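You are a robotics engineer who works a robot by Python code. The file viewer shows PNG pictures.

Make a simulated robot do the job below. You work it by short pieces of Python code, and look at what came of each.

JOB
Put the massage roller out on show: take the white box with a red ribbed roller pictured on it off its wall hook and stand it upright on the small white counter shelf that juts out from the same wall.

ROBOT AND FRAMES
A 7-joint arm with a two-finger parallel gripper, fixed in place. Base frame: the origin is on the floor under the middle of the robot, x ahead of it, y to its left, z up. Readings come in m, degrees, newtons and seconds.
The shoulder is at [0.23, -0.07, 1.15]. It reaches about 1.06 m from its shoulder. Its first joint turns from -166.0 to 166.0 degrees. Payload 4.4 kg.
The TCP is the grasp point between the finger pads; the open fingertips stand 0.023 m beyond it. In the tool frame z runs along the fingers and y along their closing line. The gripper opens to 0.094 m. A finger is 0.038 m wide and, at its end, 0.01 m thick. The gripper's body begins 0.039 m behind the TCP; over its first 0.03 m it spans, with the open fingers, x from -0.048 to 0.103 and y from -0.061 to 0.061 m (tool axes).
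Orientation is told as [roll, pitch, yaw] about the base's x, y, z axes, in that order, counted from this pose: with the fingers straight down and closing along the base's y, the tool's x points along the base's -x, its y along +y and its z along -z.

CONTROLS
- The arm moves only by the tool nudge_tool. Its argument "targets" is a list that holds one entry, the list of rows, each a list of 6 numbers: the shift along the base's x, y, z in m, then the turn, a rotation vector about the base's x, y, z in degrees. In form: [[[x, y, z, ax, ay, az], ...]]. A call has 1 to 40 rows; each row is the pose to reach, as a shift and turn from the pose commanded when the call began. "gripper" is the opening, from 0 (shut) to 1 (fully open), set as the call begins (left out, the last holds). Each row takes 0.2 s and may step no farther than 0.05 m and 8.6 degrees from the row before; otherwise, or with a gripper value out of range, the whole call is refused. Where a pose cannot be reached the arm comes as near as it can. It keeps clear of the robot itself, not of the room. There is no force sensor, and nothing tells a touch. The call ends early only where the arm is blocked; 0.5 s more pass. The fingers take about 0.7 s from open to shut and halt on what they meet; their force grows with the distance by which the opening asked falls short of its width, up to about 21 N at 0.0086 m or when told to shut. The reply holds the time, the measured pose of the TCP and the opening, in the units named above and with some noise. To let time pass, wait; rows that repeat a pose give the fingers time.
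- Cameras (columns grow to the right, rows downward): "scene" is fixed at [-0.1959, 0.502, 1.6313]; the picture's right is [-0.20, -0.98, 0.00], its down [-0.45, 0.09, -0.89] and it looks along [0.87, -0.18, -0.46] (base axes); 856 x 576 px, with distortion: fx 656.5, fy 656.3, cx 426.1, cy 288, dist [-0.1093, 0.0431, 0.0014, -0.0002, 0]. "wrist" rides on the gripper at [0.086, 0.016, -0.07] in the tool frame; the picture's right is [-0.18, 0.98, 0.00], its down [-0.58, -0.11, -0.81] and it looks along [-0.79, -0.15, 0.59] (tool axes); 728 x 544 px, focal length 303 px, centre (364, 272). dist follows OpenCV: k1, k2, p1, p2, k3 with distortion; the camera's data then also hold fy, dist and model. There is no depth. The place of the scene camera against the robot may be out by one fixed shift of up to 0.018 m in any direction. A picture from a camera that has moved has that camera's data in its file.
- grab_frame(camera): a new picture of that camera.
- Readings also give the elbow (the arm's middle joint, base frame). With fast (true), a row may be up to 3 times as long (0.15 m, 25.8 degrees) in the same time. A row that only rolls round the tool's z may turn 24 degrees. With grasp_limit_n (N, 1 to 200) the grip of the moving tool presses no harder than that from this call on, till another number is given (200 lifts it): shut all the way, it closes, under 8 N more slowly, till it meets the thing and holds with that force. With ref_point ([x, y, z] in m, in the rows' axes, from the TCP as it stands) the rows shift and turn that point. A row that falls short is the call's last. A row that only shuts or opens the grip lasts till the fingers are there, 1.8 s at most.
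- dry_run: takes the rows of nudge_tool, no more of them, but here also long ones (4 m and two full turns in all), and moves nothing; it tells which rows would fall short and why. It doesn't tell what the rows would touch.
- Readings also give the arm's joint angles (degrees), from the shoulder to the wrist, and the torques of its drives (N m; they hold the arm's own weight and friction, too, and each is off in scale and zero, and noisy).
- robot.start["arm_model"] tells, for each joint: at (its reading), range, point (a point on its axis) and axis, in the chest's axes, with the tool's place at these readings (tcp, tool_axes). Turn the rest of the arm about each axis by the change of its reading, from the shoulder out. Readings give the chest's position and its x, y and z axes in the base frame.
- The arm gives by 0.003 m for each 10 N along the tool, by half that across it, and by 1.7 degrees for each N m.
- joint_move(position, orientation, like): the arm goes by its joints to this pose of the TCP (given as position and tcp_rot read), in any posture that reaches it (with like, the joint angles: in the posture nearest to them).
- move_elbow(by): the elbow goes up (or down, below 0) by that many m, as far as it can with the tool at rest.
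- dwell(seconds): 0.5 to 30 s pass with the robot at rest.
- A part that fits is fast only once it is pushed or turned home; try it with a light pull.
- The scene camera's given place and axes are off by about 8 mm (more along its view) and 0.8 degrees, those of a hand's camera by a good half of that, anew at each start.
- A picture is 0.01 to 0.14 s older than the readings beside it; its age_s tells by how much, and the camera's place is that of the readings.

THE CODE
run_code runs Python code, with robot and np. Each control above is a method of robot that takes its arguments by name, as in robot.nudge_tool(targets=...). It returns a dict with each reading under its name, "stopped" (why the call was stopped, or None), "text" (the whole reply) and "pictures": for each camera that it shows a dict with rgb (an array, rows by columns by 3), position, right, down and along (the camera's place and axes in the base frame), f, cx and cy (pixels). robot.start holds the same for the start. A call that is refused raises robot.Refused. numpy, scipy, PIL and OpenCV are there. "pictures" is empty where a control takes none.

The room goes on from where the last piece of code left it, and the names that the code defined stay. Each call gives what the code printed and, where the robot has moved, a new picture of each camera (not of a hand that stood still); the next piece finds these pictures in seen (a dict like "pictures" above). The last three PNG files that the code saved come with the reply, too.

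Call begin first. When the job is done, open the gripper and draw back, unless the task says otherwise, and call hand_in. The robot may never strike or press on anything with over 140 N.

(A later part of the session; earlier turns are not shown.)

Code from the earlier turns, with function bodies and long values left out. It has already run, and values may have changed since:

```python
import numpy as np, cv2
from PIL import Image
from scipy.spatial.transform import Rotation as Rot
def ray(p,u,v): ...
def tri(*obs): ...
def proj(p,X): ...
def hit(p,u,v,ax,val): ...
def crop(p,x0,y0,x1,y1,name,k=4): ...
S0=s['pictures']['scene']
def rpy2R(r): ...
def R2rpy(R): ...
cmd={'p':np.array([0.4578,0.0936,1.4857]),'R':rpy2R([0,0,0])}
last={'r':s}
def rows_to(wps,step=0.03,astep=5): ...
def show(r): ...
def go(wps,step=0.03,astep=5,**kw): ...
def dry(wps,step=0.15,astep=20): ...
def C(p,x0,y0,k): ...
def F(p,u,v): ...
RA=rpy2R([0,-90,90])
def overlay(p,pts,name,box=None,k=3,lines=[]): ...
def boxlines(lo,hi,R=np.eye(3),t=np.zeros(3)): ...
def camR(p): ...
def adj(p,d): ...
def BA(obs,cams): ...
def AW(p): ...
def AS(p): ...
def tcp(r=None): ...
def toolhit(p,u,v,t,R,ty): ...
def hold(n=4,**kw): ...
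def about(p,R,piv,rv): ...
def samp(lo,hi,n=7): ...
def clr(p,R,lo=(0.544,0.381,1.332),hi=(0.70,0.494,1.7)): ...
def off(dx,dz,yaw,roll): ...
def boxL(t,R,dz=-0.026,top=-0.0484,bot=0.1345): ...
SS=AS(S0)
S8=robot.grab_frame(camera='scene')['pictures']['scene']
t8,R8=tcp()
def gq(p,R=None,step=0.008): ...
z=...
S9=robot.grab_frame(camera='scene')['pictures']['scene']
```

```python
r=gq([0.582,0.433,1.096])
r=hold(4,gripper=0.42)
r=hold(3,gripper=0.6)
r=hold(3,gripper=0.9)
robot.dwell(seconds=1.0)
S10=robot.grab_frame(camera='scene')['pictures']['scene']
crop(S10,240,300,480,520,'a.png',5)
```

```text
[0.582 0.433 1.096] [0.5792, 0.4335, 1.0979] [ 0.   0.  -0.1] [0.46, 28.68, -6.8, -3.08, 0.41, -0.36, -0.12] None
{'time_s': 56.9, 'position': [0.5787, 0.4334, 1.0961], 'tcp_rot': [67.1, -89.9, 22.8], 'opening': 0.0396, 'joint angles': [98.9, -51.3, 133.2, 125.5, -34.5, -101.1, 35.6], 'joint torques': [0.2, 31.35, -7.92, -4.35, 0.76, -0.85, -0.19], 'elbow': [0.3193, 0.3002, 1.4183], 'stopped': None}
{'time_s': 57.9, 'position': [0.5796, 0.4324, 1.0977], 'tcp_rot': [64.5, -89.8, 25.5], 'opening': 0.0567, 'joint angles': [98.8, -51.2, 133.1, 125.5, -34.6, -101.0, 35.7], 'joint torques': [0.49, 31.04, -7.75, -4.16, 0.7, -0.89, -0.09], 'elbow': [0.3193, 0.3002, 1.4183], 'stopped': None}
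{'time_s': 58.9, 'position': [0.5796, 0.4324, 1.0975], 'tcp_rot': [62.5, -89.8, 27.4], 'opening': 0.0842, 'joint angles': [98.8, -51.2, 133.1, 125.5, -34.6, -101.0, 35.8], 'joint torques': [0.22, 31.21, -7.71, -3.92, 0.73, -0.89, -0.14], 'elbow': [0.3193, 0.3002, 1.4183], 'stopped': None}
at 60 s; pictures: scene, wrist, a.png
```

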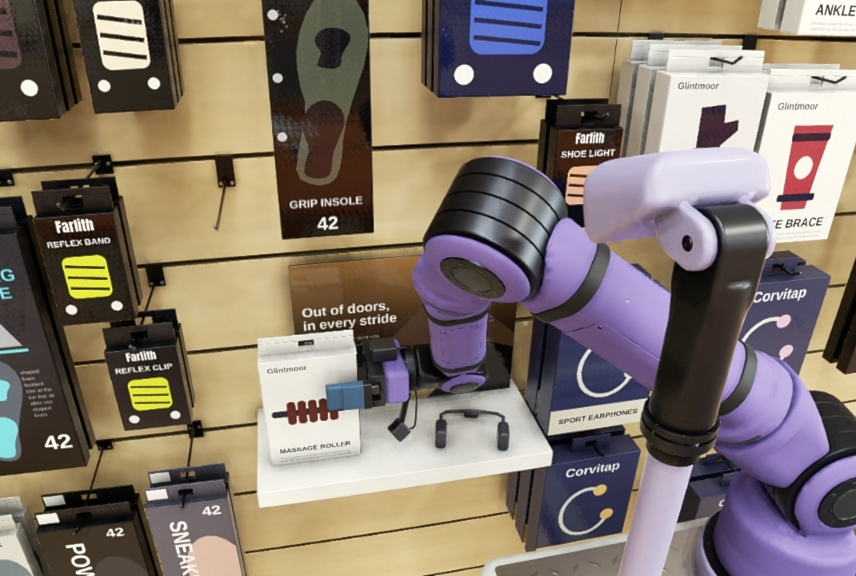

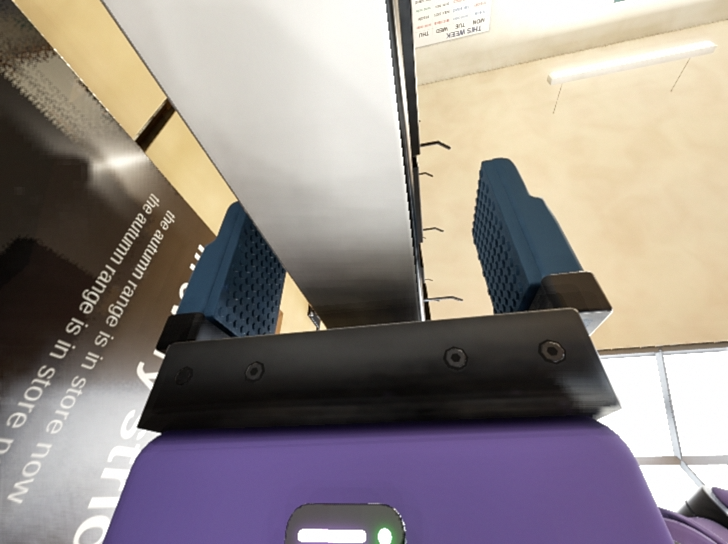

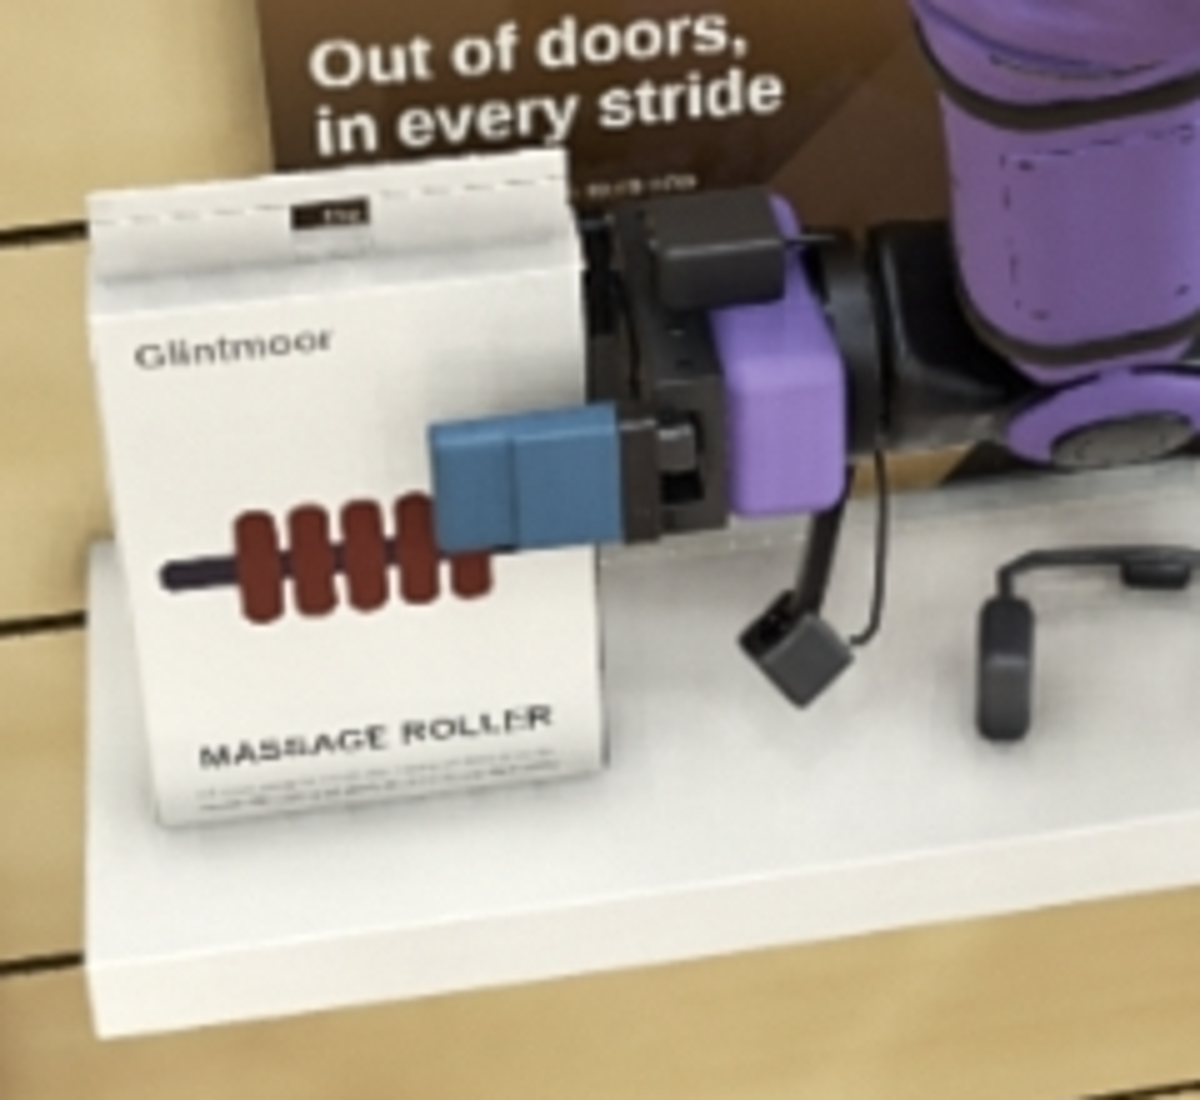

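```python
r=go([([0.581,0.418,1.12],None),([0.581,0.40,1.18],None),([0.58,0.39,1.228],None)],step=0.012)
```

```text
{'time_s': 63.1, 'position': [0.5786, 0.3922, 1.2295], 'tcp_rot': [58.4, -89.8, 31.6], 'opening': 0.0842, 'joint angles': [92.7, -34.7, 121.0, 129.2, -46.9, -93.5, 41.7], 'joint torques': [0.74, 23.33, -6.71, -7.55, 0.91, -0.86, -0.16], 'elbow': [0.2788, 0.2123, 1.5192], 'stopped': None}
err [-0.0014  0.0022  0.0015] 0.2
at 63 s; pictures: scene, wrist
```

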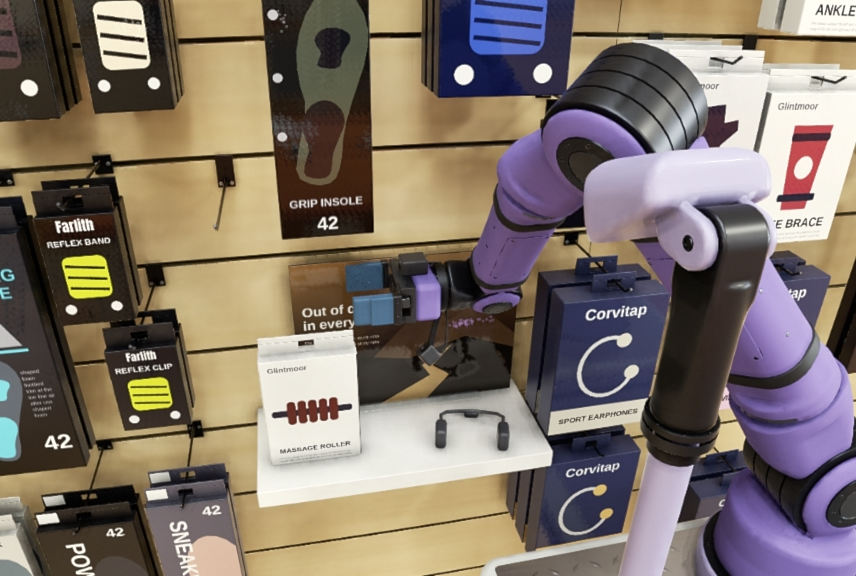

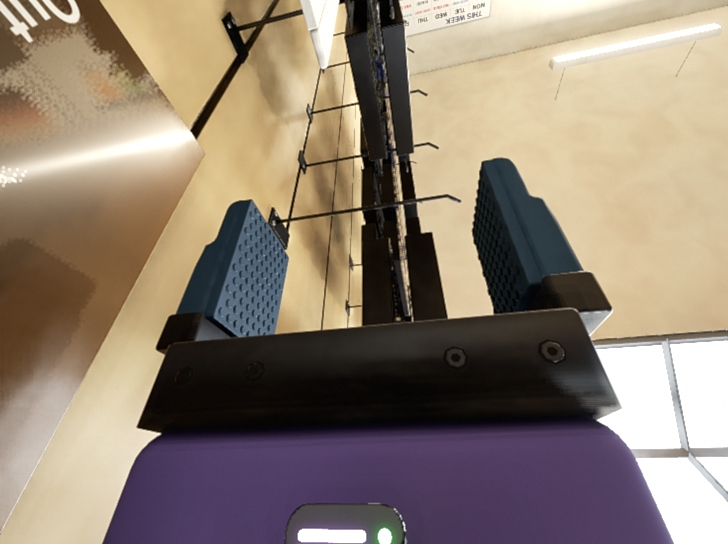

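```python
r=go([([0.47,0.40,1.245],None),([0.41,0.45,1.30],None),([0.38,0.48,1.40],None)],step=0.02)
r=hold(3,gripper=1.0)
robot.dwell(seconds=3)
SF=robot.grab_frame(camera='scene')['pictures']['scene']
crop(SF,230,240,590,530,'a.png',3)
d=np.abs(cv2.GaussianBlur(SF['rgb'],(3,3),0).astype(int)-cv2.GaussianBlur(S0['rgb'],(3,3),0).astype(int)).max(2)
Image.fromarray(np.clip(d*3,0,255).astype(np.uint8)).save('b.png')
```

```text
{'time_s': 67.0, 'position': [0.3797, 0.4809, 1.403], 'tcp_rot': [65.7, -89.7, 24.2], 'opening': 0.0842, 'joint angles': [52.4, -0.7, 120.4, 126.2, -33.9, -41.9, 27.4], 'joint torques': [0.99, 8.06, -0.11, -11.7, 0.42, -1.1, -0.18], 'elbow': [0.244, -0.0255, 1.6141], 'stopped': None}
err [-0.0003  0.0009  0.003 ] 0.32
{'time_s': 67.9, 'position': [0.38, 0.4814, 1.4032], 'tcp_rot': [67.6, -89.7, 22.3], 'opening': 0.094, 'joint angles': [52.4, -0.8, 120.4, 126.1, -34.0, -41.9, 27.6], 'joint torques': [0.78, 8.49, -0.45, -12.2, 0.39, -0.91, -0.09], 'elbow': [0.244, -0.0255, 1.6141], 'stopped': None}
at 71 s; pictures: scene, wrist, a.png, b.png
```

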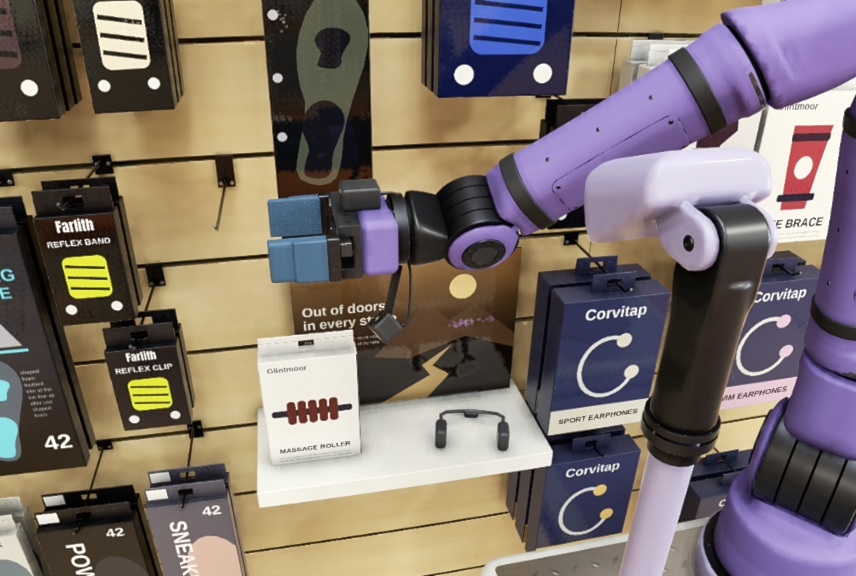

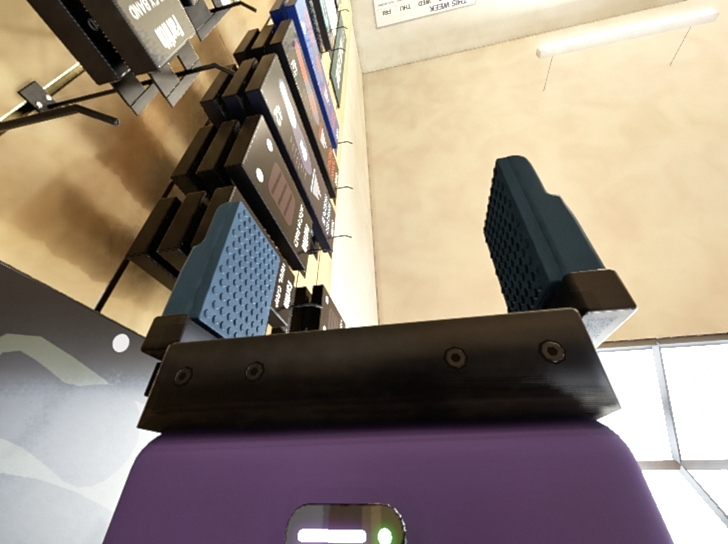

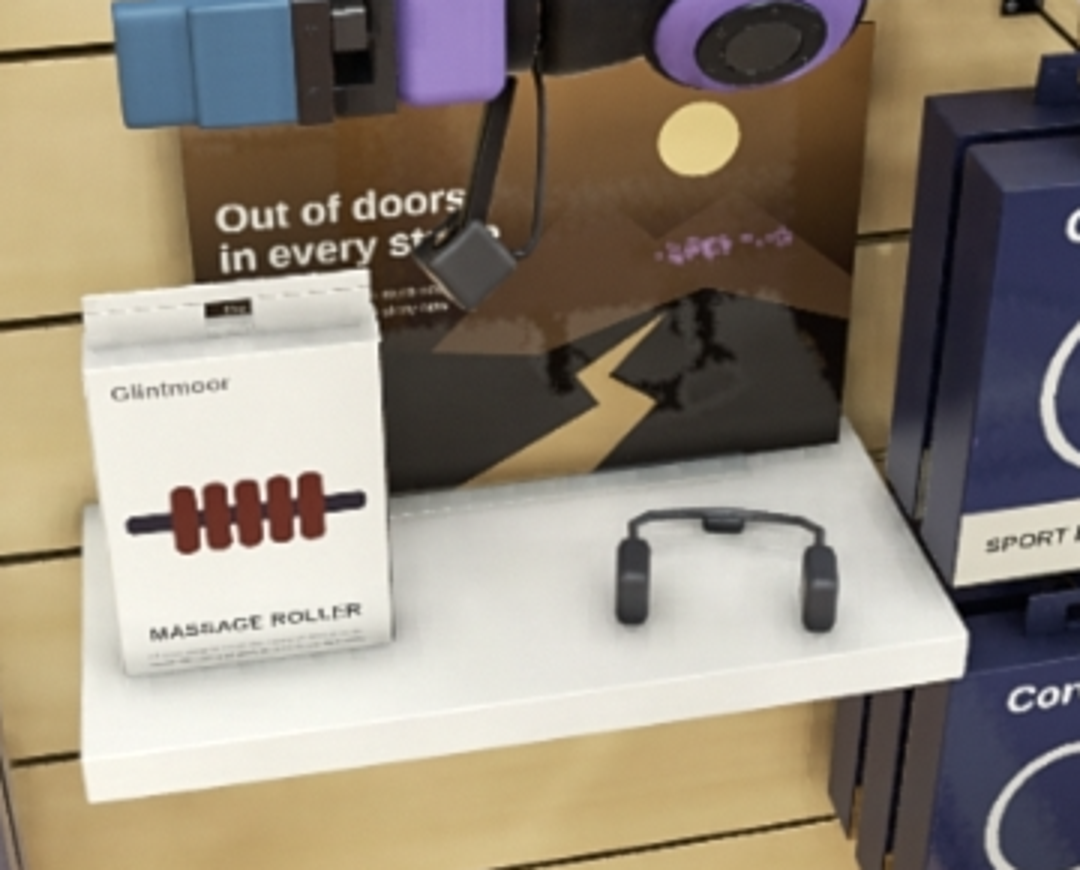

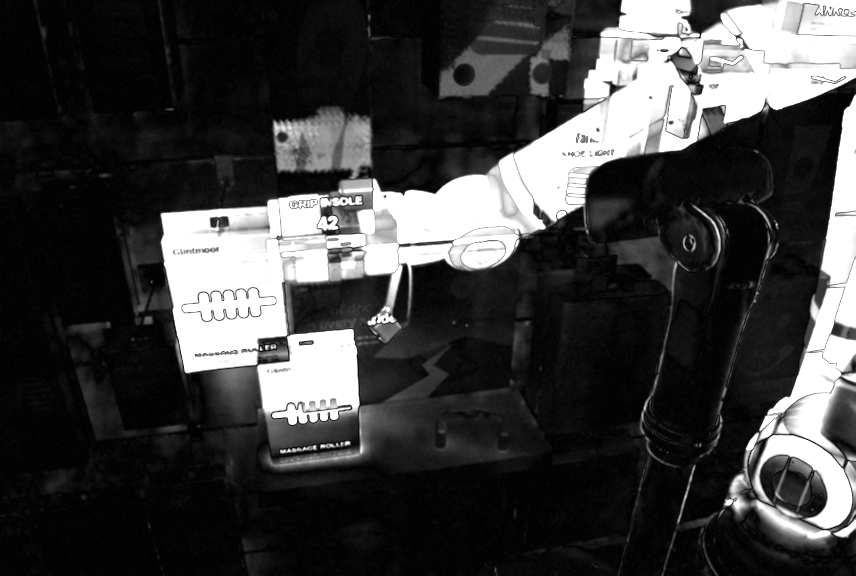

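Request:
hand_in()

```text
Handed in.
```

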